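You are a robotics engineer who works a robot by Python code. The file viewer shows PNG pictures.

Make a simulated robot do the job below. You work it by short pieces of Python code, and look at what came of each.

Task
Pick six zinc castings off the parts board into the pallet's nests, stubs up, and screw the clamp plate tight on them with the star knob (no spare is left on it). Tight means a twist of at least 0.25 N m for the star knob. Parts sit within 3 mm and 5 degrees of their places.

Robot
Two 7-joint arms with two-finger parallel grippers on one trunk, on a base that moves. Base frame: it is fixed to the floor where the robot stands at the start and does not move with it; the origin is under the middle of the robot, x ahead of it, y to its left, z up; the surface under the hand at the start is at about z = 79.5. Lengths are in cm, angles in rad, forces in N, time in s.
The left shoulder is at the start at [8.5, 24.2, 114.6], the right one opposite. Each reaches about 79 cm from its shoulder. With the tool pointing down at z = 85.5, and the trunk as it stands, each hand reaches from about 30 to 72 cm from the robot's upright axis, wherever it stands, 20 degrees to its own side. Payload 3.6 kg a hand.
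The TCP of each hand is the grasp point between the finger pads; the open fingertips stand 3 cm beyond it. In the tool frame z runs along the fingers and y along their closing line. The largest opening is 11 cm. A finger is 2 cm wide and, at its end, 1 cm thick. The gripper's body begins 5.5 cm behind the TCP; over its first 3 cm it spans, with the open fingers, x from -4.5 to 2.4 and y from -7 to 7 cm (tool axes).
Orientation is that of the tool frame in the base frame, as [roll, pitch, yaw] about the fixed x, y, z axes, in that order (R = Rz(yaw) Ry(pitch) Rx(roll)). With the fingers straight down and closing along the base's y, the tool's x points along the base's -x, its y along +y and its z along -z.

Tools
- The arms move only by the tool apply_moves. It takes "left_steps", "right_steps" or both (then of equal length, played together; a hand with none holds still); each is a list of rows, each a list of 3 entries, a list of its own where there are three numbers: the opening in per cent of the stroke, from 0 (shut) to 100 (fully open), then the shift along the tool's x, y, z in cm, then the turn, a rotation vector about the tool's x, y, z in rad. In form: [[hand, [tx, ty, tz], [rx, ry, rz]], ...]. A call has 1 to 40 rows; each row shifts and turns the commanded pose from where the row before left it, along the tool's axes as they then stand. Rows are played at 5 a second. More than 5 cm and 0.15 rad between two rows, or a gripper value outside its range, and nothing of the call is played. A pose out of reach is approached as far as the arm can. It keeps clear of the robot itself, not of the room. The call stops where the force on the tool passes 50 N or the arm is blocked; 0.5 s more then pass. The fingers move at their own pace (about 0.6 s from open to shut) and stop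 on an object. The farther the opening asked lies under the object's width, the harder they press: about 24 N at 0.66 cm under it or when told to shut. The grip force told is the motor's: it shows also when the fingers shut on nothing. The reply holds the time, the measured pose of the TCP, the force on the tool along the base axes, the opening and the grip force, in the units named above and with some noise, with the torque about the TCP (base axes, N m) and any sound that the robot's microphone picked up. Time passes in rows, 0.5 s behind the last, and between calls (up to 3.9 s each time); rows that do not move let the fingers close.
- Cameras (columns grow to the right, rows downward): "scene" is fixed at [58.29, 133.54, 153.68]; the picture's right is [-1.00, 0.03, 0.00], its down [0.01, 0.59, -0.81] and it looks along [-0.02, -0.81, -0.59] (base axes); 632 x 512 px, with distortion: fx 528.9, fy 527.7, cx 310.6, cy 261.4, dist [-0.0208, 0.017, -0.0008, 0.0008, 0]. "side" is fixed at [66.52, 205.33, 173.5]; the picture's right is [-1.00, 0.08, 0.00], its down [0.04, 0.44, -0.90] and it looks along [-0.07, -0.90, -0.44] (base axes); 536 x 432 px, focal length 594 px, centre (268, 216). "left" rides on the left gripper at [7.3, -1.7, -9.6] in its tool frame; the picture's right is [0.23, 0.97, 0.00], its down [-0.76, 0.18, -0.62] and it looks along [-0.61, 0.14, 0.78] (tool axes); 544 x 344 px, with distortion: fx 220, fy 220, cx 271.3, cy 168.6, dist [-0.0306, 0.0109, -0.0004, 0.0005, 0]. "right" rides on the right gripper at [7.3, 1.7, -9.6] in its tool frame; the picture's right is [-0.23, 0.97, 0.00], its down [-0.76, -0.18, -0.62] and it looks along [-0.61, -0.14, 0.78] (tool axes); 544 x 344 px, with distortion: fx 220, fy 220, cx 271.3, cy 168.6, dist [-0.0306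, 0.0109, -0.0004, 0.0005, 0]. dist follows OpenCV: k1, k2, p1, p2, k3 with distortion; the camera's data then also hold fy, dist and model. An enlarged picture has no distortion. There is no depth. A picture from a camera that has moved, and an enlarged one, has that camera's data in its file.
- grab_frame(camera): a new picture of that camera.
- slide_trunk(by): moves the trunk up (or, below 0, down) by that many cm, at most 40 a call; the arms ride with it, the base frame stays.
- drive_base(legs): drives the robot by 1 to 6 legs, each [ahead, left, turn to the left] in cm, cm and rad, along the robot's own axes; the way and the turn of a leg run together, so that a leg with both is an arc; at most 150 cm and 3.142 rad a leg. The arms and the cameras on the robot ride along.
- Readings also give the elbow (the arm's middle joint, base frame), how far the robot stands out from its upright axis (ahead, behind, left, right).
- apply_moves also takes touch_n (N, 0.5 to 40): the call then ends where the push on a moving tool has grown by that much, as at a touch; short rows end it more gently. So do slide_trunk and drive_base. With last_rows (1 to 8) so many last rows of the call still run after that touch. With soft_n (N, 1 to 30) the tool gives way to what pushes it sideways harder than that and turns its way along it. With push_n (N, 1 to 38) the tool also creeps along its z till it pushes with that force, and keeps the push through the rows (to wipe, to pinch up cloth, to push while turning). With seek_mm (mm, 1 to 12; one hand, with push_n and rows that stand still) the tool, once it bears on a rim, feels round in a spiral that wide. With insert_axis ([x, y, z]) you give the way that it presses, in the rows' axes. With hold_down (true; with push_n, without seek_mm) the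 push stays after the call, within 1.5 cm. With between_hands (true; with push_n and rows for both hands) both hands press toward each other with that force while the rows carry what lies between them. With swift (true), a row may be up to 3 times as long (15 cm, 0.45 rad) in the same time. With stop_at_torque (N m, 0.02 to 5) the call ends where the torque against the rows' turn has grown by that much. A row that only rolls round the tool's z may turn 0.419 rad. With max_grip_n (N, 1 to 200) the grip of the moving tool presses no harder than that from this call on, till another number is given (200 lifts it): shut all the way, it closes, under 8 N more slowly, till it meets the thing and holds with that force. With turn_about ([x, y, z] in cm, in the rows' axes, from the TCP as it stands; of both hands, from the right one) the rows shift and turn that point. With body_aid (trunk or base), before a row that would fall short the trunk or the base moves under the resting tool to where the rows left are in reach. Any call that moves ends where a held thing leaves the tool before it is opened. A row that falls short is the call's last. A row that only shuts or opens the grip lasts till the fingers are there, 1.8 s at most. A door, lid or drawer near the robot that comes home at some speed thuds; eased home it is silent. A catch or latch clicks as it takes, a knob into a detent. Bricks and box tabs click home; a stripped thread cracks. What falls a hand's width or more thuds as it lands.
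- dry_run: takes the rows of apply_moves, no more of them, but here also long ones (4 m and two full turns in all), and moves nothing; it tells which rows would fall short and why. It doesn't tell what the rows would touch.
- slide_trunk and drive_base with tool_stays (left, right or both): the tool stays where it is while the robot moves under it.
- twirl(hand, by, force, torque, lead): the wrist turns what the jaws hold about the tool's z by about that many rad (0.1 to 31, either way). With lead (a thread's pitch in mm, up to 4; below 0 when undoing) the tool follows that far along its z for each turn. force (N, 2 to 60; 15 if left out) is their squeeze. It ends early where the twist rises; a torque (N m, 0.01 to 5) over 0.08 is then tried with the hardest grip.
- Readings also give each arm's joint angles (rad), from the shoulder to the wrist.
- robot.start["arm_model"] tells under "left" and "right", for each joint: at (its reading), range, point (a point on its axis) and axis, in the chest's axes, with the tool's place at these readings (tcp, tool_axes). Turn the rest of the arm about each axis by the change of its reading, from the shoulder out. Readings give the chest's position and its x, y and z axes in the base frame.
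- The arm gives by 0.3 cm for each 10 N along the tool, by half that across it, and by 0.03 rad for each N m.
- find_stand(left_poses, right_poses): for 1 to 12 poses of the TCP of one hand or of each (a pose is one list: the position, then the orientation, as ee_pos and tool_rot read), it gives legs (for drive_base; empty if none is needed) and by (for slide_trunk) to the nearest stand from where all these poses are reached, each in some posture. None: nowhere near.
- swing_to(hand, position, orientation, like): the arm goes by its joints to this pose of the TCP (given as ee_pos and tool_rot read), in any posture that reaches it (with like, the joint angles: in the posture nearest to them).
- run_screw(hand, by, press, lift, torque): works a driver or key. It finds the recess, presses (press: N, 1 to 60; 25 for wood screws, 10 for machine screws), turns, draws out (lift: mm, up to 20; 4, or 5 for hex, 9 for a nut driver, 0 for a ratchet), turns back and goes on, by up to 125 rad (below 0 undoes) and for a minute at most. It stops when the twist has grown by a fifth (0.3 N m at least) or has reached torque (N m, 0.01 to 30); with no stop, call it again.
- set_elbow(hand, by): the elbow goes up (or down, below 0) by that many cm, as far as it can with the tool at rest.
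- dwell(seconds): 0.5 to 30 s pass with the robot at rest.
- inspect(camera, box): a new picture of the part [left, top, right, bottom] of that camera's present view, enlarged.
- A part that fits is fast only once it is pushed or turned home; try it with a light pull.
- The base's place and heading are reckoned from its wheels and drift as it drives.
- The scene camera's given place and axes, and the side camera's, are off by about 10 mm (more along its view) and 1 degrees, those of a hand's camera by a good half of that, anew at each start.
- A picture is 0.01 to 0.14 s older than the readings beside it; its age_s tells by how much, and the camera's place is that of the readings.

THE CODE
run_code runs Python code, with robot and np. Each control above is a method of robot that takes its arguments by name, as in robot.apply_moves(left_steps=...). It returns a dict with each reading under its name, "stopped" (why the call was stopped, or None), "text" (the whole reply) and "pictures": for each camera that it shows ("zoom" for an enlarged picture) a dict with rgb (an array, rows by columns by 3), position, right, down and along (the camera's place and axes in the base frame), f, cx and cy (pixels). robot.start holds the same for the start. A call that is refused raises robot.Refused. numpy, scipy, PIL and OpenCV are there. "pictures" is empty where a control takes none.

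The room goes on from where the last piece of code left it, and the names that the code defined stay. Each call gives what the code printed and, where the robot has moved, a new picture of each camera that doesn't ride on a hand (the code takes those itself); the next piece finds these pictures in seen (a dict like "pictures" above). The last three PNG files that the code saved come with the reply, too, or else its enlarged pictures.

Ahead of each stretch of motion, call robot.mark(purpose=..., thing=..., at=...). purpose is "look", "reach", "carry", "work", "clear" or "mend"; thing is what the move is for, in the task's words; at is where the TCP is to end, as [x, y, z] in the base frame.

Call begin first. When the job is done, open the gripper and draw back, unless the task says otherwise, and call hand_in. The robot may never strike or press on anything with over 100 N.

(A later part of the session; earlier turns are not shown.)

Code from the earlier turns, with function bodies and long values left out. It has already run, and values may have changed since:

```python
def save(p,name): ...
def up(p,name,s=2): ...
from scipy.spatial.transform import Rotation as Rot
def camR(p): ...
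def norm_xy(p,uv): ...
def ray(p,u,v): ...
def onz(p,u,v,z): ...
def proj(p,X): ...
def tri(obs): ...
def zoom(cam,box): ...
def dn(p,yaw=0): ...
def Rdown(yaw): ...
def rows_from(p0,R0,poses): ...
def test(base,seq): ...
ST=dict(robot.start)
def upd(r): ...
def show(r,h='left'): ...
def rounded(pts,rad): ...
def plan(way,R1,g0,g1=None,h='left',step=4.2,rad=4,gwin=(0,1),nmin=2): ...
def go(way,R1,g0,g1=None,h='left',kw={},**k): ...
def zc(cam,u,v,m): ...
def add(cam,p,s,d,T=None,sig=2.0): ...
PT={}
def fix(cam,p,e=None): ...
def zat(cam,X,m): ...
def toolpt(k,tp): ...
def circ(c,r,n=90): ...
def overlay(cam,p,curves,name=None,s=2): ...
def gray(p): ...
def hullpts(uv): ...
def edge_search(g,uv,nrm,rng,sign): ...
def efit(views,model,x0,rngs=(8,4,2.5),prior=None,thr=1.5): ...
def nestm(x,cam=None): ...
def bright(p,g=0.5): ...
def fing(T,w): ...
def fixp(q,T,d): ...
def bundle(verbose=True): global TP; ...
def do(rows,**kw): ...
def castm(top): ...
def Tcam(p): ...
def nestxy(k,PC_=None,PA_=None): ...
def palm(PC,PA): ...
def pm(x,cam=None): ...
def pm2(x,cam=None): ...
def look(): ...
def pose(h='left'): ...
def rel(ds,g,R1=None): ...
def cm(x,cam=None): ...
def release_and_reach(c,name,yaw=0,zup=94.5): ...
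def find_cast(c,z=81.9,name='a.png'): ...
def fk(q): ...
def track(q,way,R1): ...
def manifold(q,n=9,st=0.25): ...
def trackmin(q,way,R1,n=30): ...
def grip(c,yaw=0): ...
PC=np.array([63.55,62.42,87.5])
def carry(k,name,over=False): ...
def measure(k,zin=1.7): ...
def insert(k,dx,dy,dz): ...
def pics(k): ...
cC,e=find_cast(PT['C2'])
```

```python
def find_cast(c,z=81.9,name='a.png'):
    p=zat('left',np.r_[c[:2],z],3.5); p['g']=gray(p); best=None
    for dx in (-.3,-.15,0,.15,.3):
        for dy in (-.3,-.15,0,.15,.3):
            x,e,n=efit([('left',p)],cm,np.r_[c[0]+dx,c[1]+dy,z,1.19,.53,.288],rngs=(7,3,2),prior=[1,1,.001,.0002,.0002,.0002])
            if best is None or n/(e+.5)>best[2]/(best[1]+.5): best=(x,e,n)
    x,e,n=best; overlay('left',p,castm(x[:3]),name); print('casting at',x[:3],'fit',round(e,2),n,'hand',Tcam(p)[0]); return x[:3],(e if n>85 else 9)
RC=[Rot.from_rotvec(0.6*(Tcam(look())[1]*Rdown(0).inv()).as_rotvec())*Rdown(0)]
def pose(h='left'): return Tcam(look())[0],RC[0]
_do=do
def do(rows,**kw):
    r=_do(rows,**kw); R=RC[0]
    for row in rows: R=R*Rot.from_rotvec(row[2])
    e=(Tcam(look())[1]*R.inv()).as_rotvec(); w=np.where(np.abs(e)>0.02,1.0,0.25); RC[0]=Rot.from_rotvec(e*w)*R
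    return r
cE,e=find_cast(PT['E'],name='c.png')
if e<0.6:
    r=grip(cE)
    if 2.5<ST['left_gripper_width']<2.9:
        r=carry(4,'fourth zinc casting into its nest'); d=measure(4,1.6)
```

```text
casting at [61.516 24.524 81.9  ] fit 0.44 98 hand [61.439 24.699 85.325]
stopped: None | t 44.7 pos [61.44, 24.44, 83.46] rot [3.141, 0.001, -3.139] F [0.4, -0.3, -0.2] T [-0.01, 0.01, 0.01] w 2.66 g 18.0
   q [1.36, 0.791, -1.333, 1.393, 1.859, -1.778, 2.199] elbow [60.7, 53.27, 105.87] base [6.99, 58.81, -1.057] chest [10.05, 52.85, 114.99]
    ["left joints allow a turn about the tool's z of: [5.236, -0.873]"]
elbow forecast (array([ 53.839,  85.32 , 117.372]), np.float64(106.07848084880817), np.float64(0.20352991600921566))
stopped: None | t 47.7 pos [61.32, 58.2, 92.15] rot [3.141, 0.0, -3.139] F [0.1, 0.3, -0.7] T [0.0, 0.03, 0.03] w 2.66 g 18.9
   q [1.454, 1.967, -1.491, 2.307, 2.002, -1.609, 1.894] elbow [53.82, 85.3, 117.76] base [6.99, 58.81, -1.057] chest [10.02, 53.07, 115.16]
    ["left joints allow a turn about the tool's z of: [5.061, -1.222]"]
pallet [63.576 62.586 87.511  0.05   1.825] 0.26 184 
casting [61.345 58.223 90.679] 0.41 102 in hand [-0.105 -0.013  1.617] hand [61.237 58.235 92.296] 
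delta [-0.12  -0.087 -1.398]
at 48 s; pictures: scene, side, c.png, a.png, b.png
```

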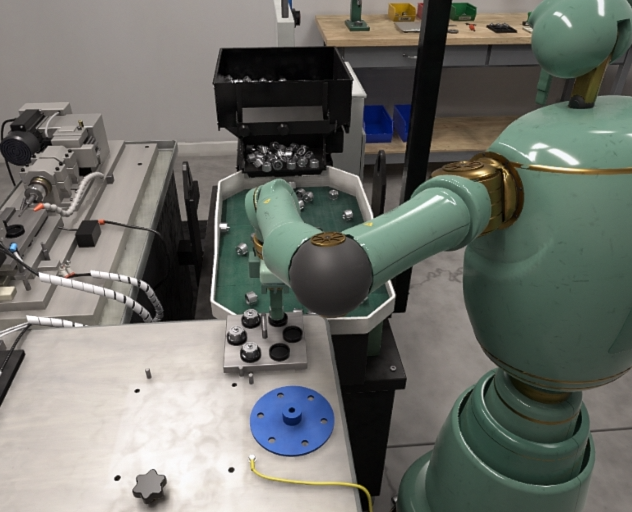

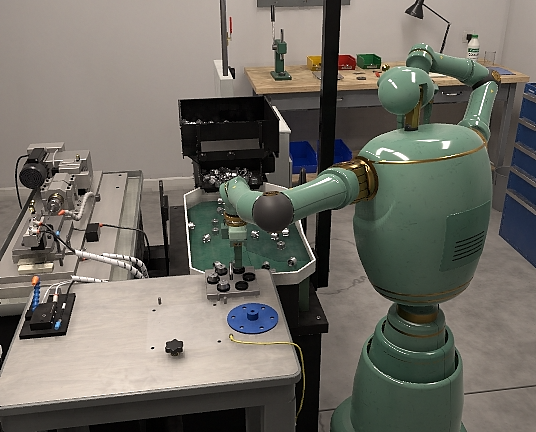

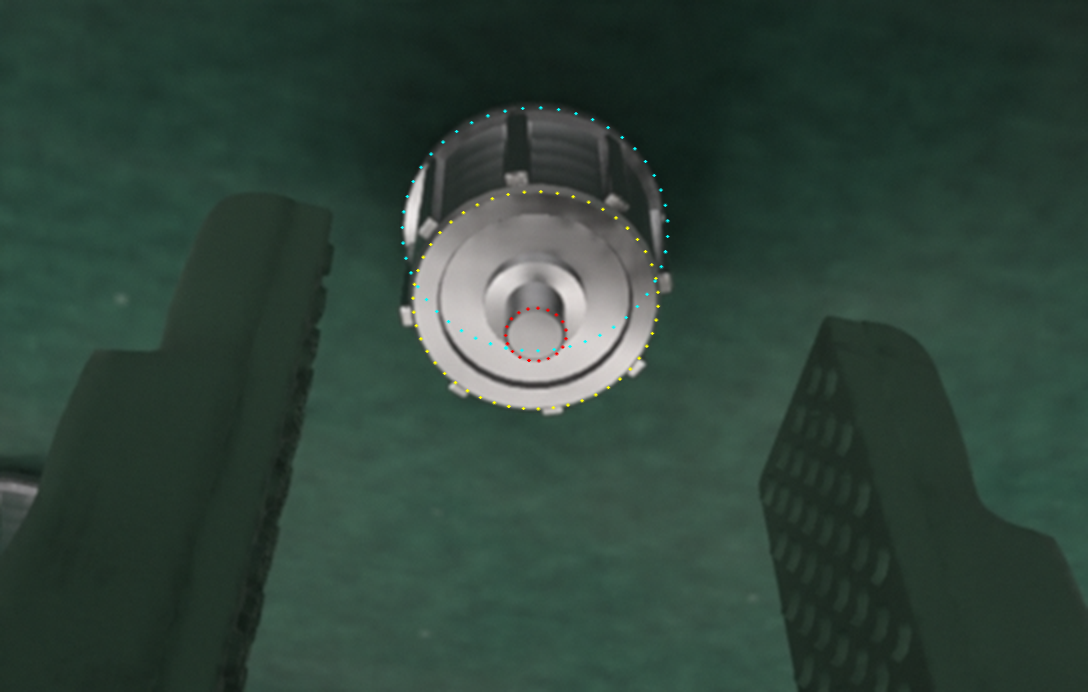

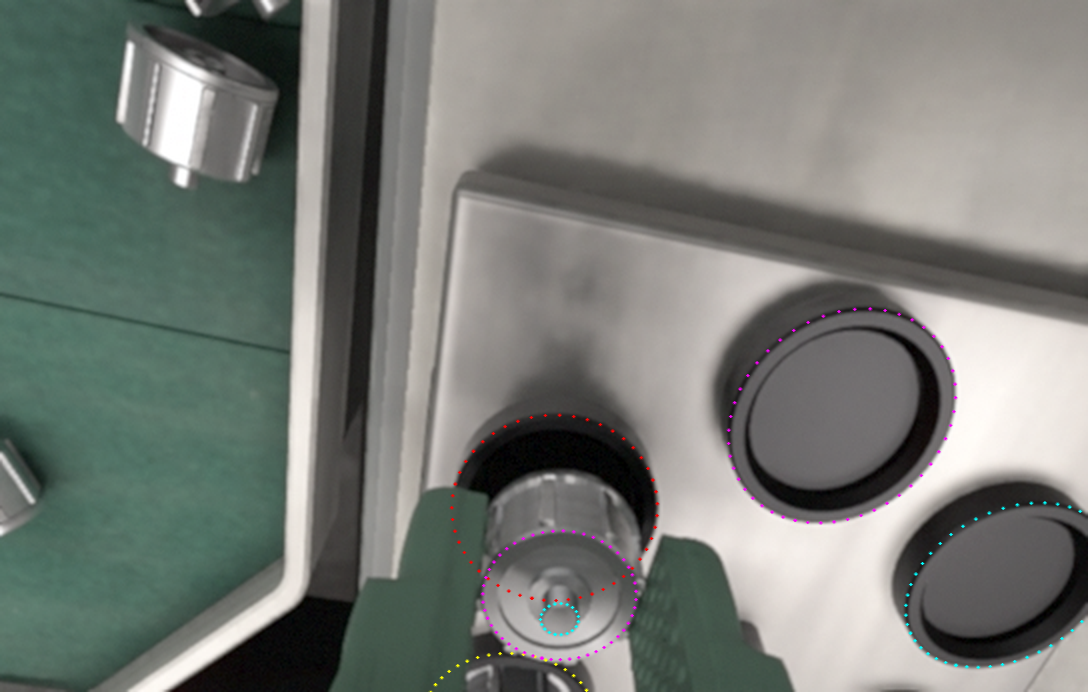

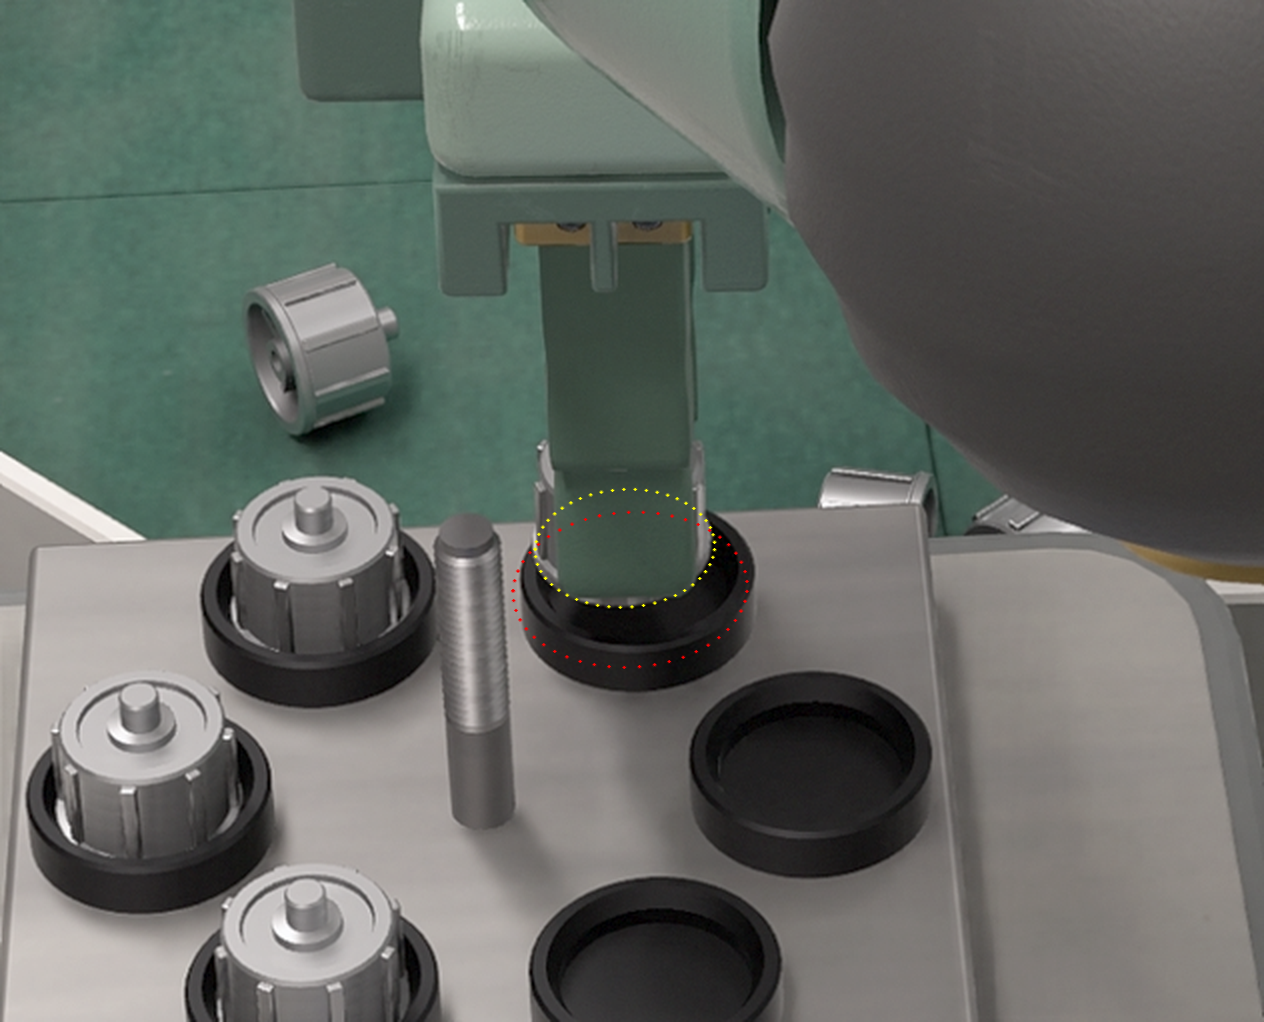

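```python
r=insert(4,-.14,-.085,-1.28); pics(4)
```

```text
stopped: None | t 48.7 pos [61.08, 57.99, 91.17] rot [-3.14, -0.001, -3.141] F [-0.3, -2.1, 1.1] T [-0.09, 0.09, -0.02] w 2.68 g 18.5
   q [1.445, 1.958, -1.529, 2.307, 1.953, -1.56, 1.885] elbow [53.75, 85.22, 117.52] base [6.99, 58.81, -1.057] chest [10.01, 53.04, 115.16]
    ["left joints allow a turn about the tool's z of: [5.061, -1.222]"]
hand [61.16  57.953 91.109]
at 49 s; pictures: scene, side, a.png, b.png
```

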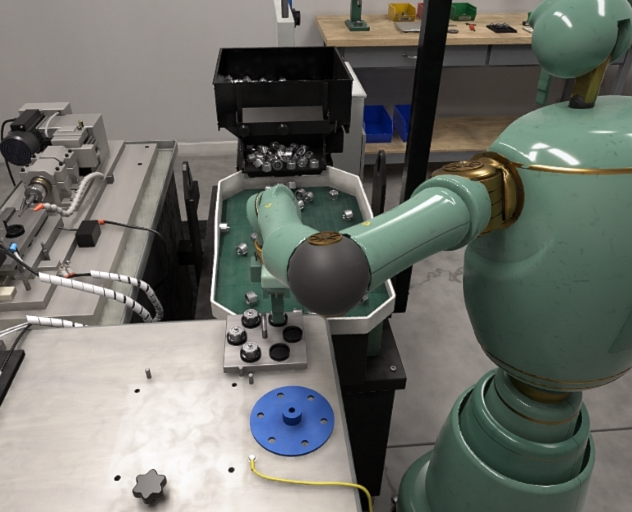

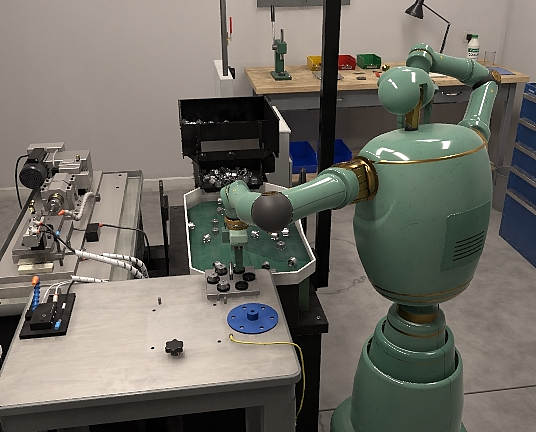

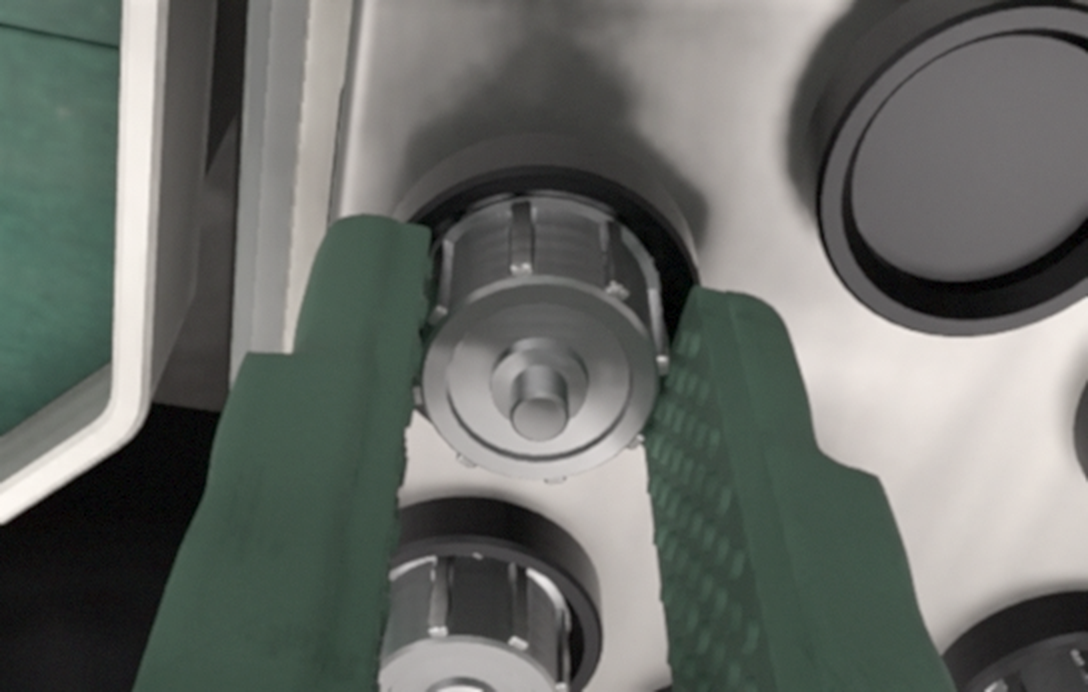

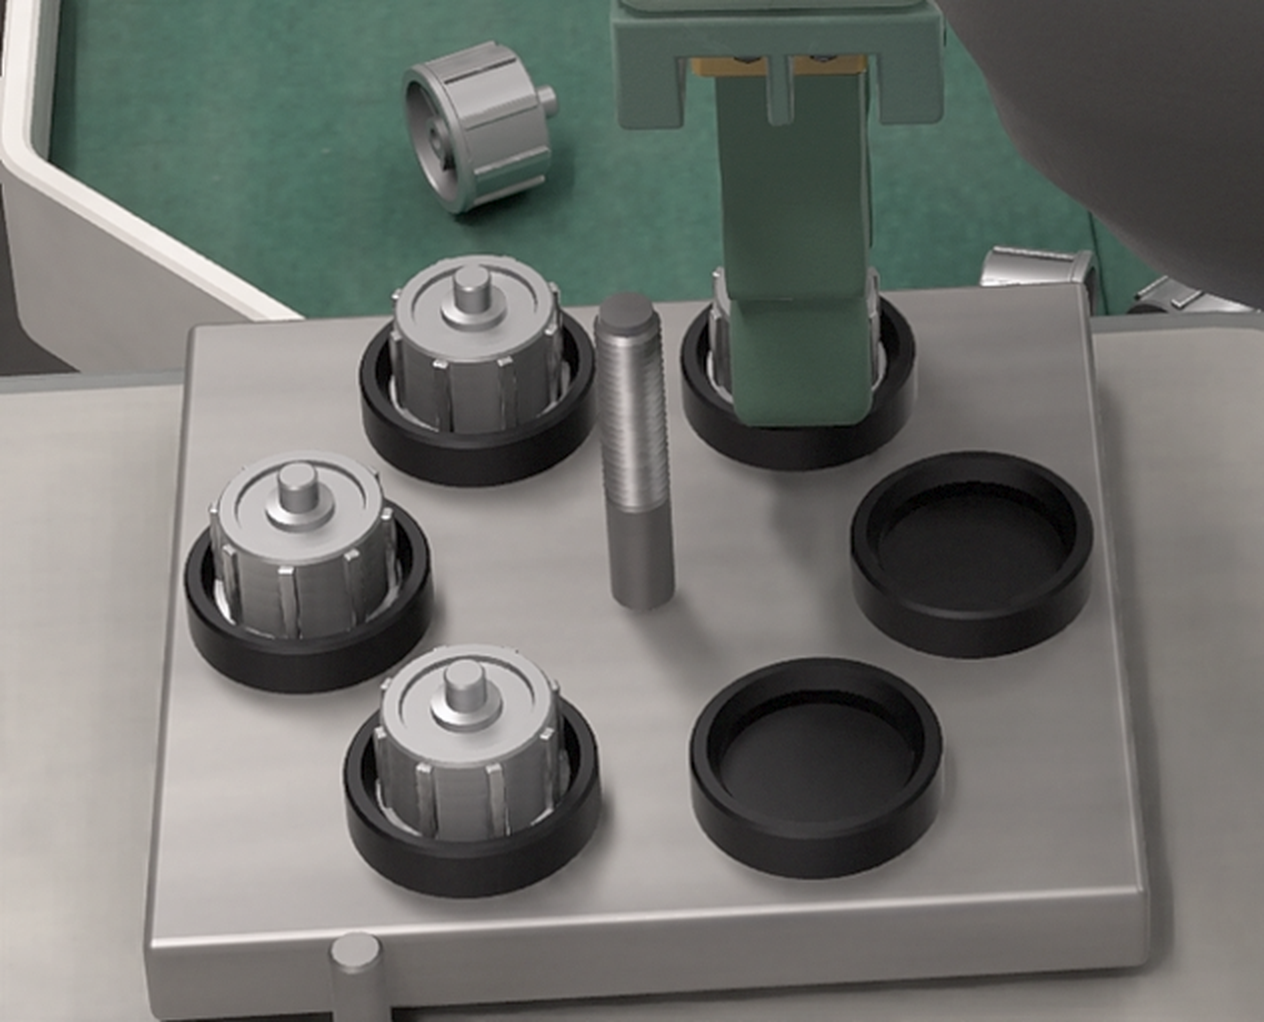

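```python
f=trackmin(ST['left_joint angles'],[pose()[0]+[0,0,3],PT['A']+[0,0,7],PT['A']+[0,0,1.5]],Rdown(-.5)); print(f); assert f[2]>103
r=release_and_reach(PT['A'],'fifth zinc casting',yaw=-.5)
cA,e=find_cast(PT['A'])
up(bright(zat('scene',PC,6),.7),'b.png'); up(look(),'c.png')
```

```text
(array([ 1.298,  0.878, -1.443,  2.044,  1.781, -1.815,  2.292]), array([ 61.175,  56.375, 105.432]), np.float64(105.43198855174805), np.float64(0.1389982119237385))
stopped: None | t 49.2 pos [61.18, 58.12, 91.06] rot [-3.14, -0.001, -3.139] F [0.7, -0.4, -0.8] T [0.04, -0.02, 0.02] w 4.36 g 0.0
   q [1.443, 1.958, -1.531, 2.302, 1.953, -1.559, 1.88] elbow [54.01, 85.08, 117.62] base [6.99, 58.81, -1.057] chest [10.02, 53.05, 115.16]
    ["left joints allow a turn about the tool's z of: [5.061, -1.222]"]
stopped: None | t 51.8 pos [45.96, 31.67, 85.46] rot [-3.14, -0.001, 2.639] F [0.5, -0.3, 0.9] T [0.0, 0.03, -0.01] w 4.36 g 0.1
   q [1.344, 0.885, -1.428, 2.07, 1.854, -1.862, 2.325] elbow [61.83, 56.02, 106.67] base [6.99, 58.81, -1.057] chest [10.06, 52.84, 115.13]
    ["left joints allow a turn about the tool's z of: [5.76, -0.698]"]
casting at [45.935 31.833 81.9  ] fit 0.27 108 hand [46.05  31.64  85.575]
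at 52 s; pictures: scene, side, a.png, b.png, c.png
```

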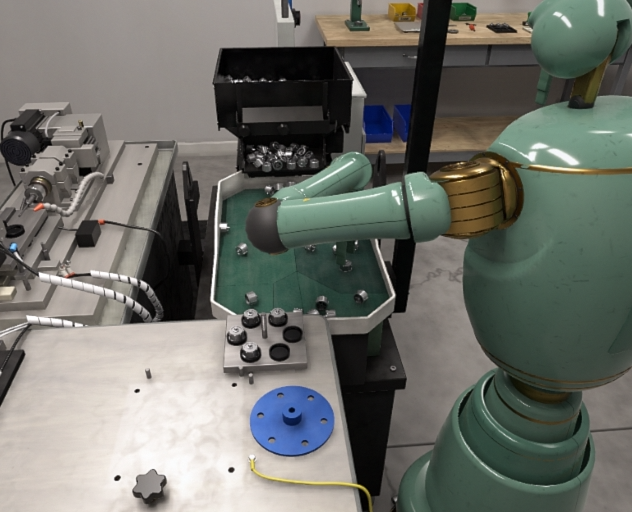

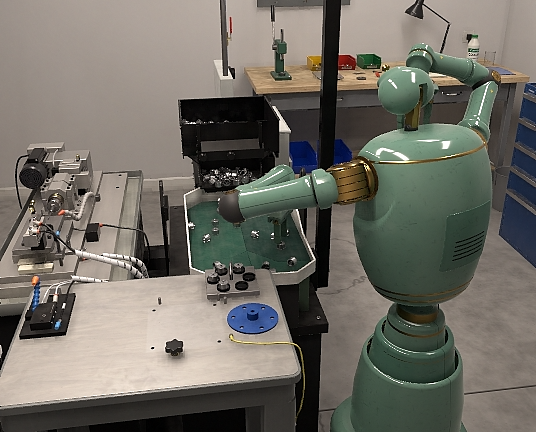

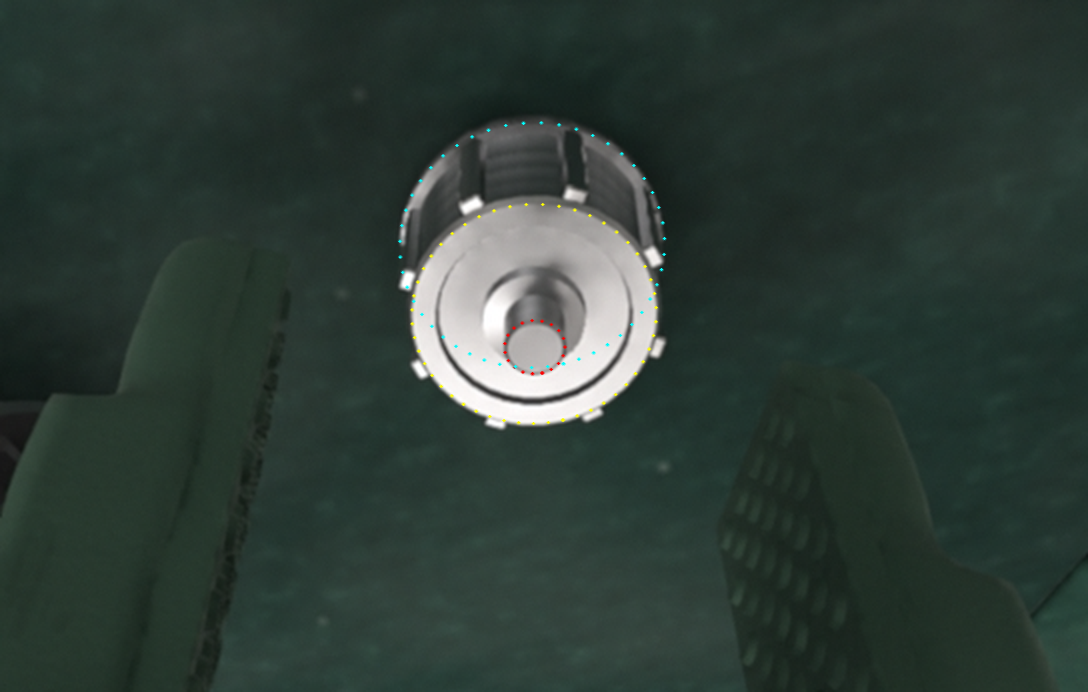

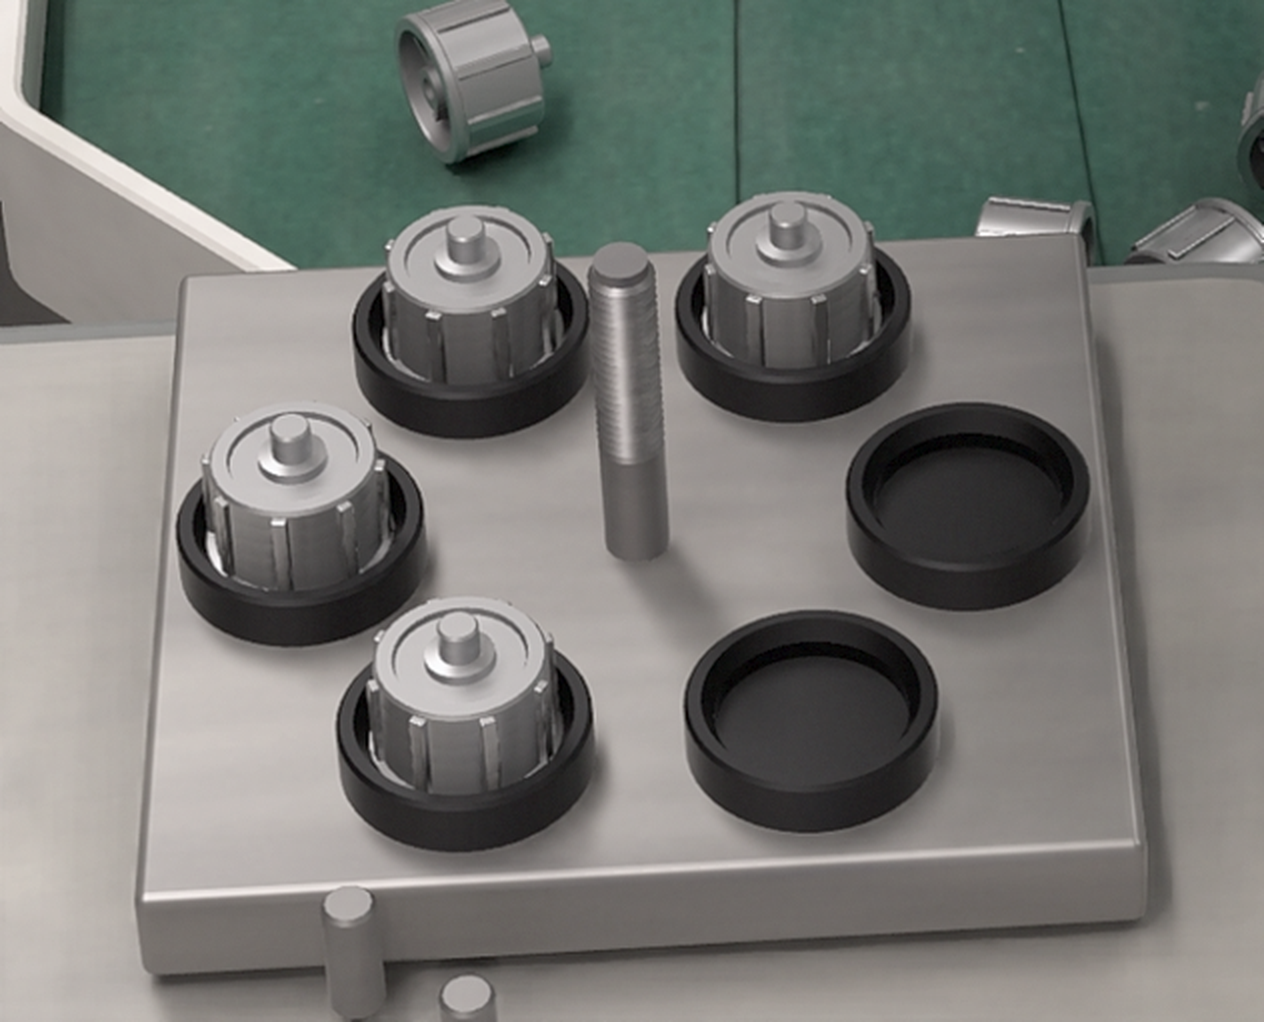

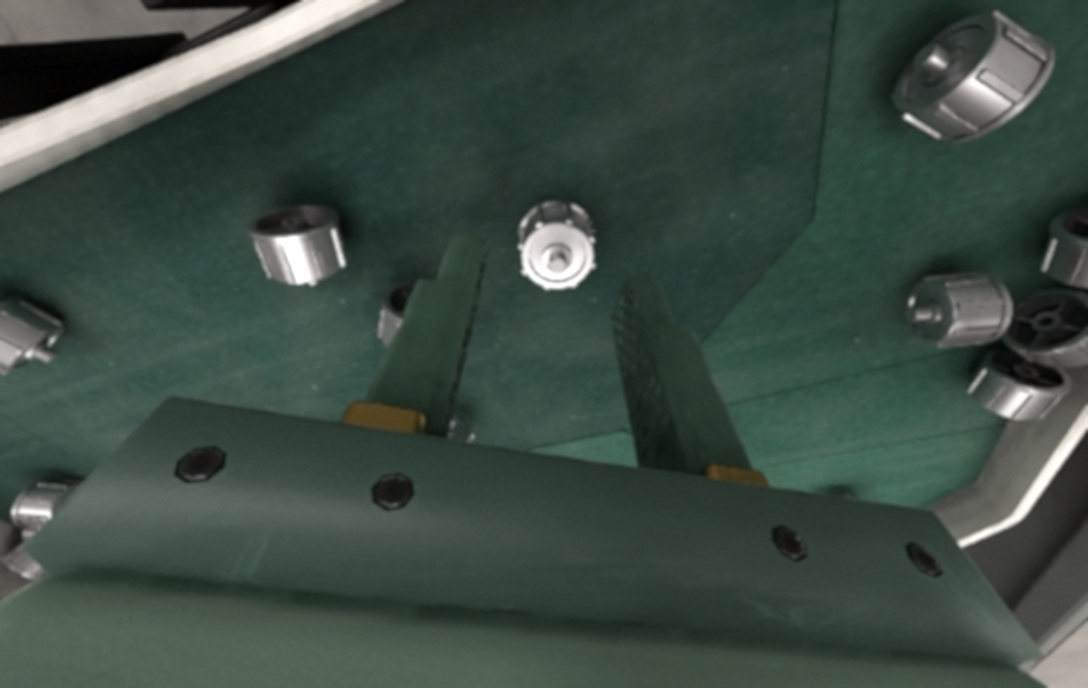

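```python
def carry(k,name,zt=95.3,mx=None):
    n=nestxy(k); p0=pose()[0]; t=n+[0.0,0.05]
    robot.mark(purpose='carry',thing=name,at=[float(n[0]),float(n[1]),91.0])
    d=t-p0[:2]; m=p0[:2]+d*(48-p0[1])/d[1]
    if mx: m[0]=mx
    way=[(p0[0],p0[1],90),(m[0],m[1],zt),(t[0],t[1],zt),(t[0],t[1],92.45)]
    print('elbow forecast',trackmin(ST['left_joint angles'],way,Rdown(0))[1:])
    rows=plan(way,Rdown(0),0,rad=[3,7,2.5]); tx=robot.dry_run(left_steps=rows)['text']; print(tx); assert 'every row' in tx
    return do(rows)
r=grip(cA,-.5)
if 2.5<ST['left_gripper_width']<2.9:
    r=carry(2,'fifth zinc casting into its nest',zt=97.3,mx=58.5); d=measure(2,1.6)
```

```text
stopped: None | t 54.0 pos [45.87, 32.02, 83.43] rot [-3.14, -0.004, 2.642] F [-0.3, 0.5, 1.9] T [-0.01, 0.04, 0.01] w 2.65 g 19.0
   q [1.292, 0.878, -1.436, 2.054, 1.784, -1.82, 2.3] elbow [61.23, 56.19, 105.31] base [6.99, 58.81, -1.057] chest [10.05, 52.86, 115.13]
    ["left joints allow a turn about the tool's z of: [5.411, -0.698]"]
elbow forecast (array([ 45.802,  91.099, 115.449]), np.float64(105.29447517976737), np.float64(0.14511233109915223))
every row is in reach
stopped: None | t 57.4 pos [60.71, 66.75, 92.35] rot [-3.14, 0.0, 3.14] F [-0.2, -0.7, -0.3] T [0.02, 0.0, -0.02] w 2.65 g 19.4
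   q [1.684, 2.274, -1.67, 2.335, 2.023, -1.716, 1.648] elbow [46.32, 91.29, 115.55] base [6.99, 58.81, -1.057] chest [10.07, 52.87, 115.09]
    ["left joints allow a turn about the tool's z of: [5.236, -1.396]"]
pallet [63.62  62.367 87.474  0.05   1.825] 0.37 164 
casting [60.785 66.57  90.804] 0.5 102 in hand [-0.041 -0.018  1.544] hand [60.745 66.593 92.348] 
delta [ 0.053 -0.002 -1.56 ]
at 57 s; pictures: scene, side, a.png, b.png
```

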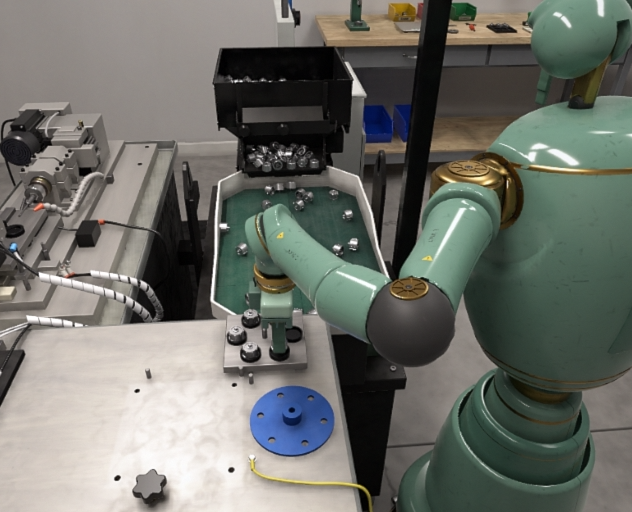

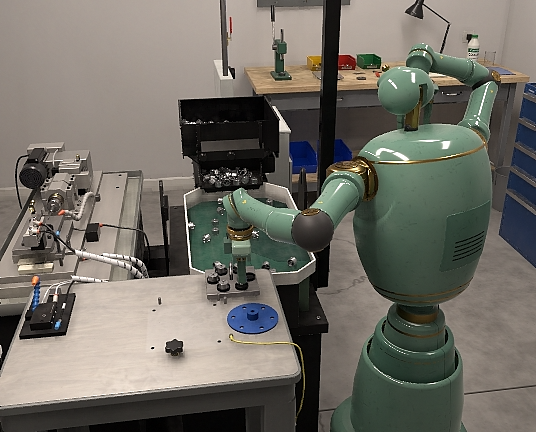

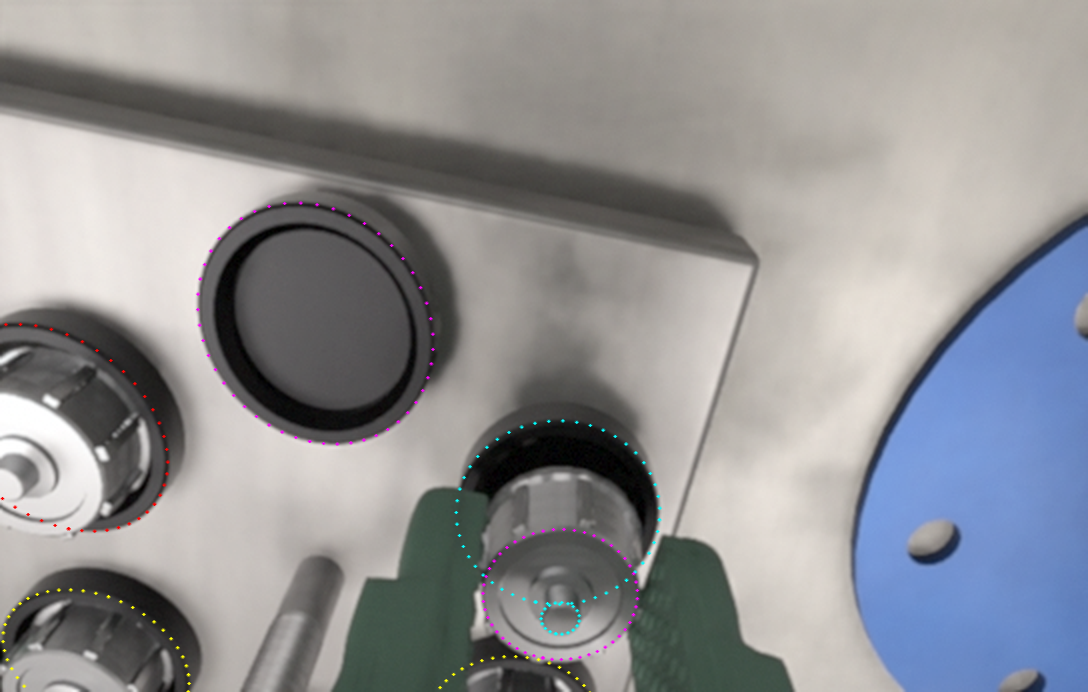

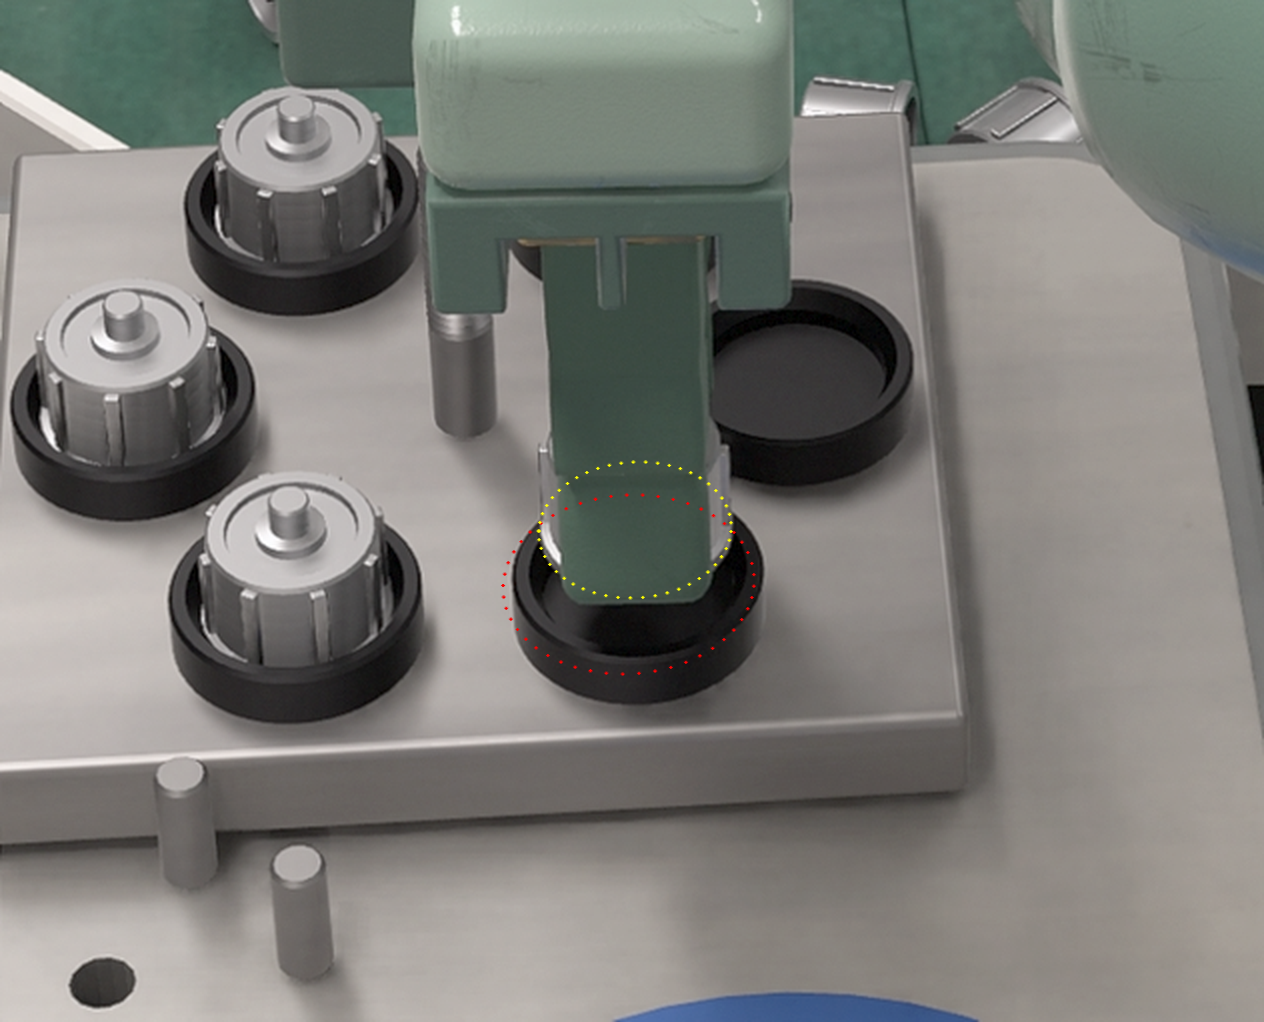

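```python
Lplate2=zc('left',450,130,2.2)
r=insert(2,.02,0,-1.4); pics(2)
```

```text
stopped: None | t 58.5 pos [60.73, 66.5, 90.97] rot [-3.138, -0.002, 3.138] F [-0.6, -1.2, 2.0] T [-0.07, 0.04, 0.03] w 2.65 g 19.3
   q [1.695, 2.267, -1.73, 2.325, 1.967, -1.67, 1.628] elbow [46.02, 90.94, 115.07] base [6.99, 58.81, -1.057] chest [10.06, 52.85, 115.1]
    ["left joints allow a turn about the tool's z of: [5.236, -1.396]"]
hand [60.834 66.616 90.92 ]
at 59 s; pictures: scene, side, a.png, b.png
```

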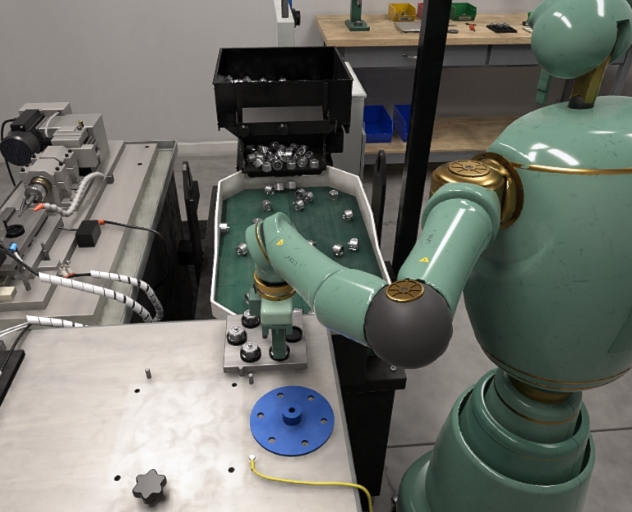

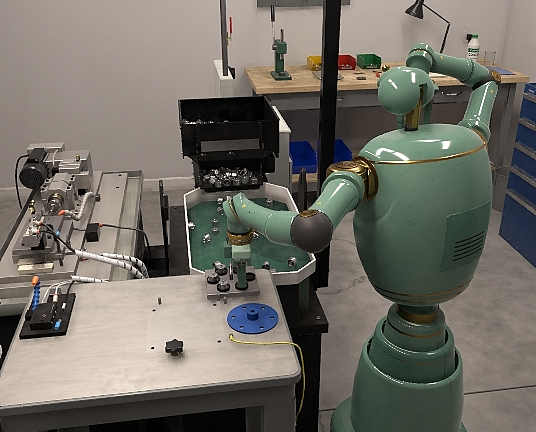

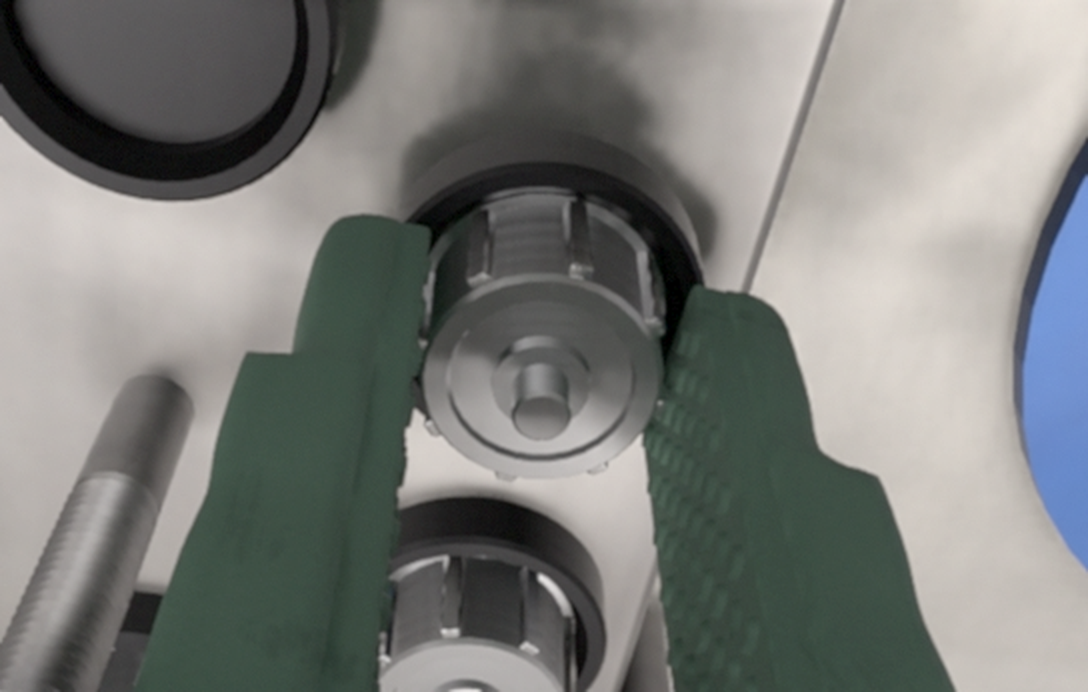

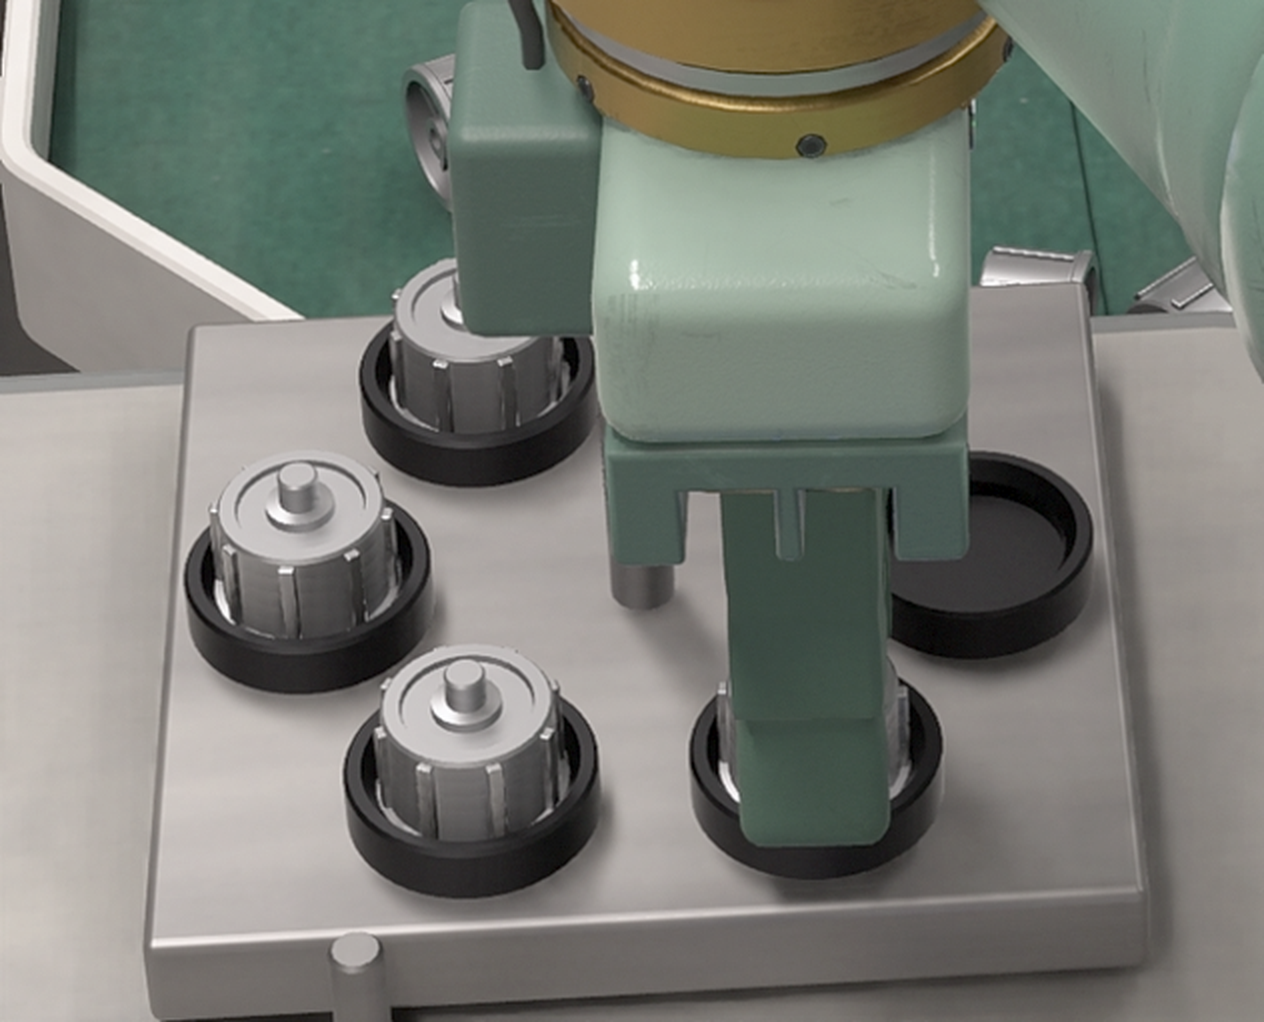

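```python
f=trackmin(ST['left_joint angles'],[pose()[0]+[0,0,4],PT['G']+[0,0,7],PT['G']+[0,0,1.5]],Rdown(0)); print(f); assert f[2]>103
r=release_and_reach(PT['G'],'sixth zinc casting',zup=96)
cG,e=find_cast(PT['G'])
up(bright(zat('scene',PC,6),.7),'b.png')
Sp=zat('scene',PT['hub']-[0,0,1.5],6); Dp=zat('side',PT['hub']-[0,0,1.5],7); up(Sp,'c.png')
```

```text
(array([ 1.494,  0.406, -1.46 ,  0.826,  1.907, -1.697,  2.001]), array([ 54.639,  42.43 , 107.416]), np.float64(107.41577296677332), np.float64(0.1688354397207008))
stopped: None | t 59.1 pos [60.76, 66.55, 90.92] rot [3.14, -0.001, 3.139] F [0.4, -0.5, 0.4] T [0.02, -0.02, -0.01] w 4.35 g 0.1
   q [1.689, 2.262, -1.73, 2.325, 1.963, -1.672, 1.634] elbow [46.07, 91.11, 115.44] base [6.99, 58.81, -1.057] chest [10.07, 52.87, 115.1]
    ["left joints allow a turn about the tool's z of: [5.236, -1.396]"]
stopped: None | t 63.0 pos [59.85, 14.2, 85.43] rot [3.138, -0.003, 3.139] F [0.0, 0.6, 0.7] T [-0.01, 0.02, 0.0] w 4.35 g 0.0
   q [1.499, 0.41, -1.382, 0.85, 1.901, -1.791, 2.047] elbow [54.62, 42.69, 107.84] base [6.99, 58.81, -1.057] chest [10.07, 52.84, 115.09]
    ["left joints allow a turn about the tool's z of: [5.061, -1.047]"]
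casting at [59.85  14.022 81.9  ] fit 0.3 101 hand [59.918 14.154 85.456]
at 63 s; pictures: scene, side, a.png, b.png, c.png
```

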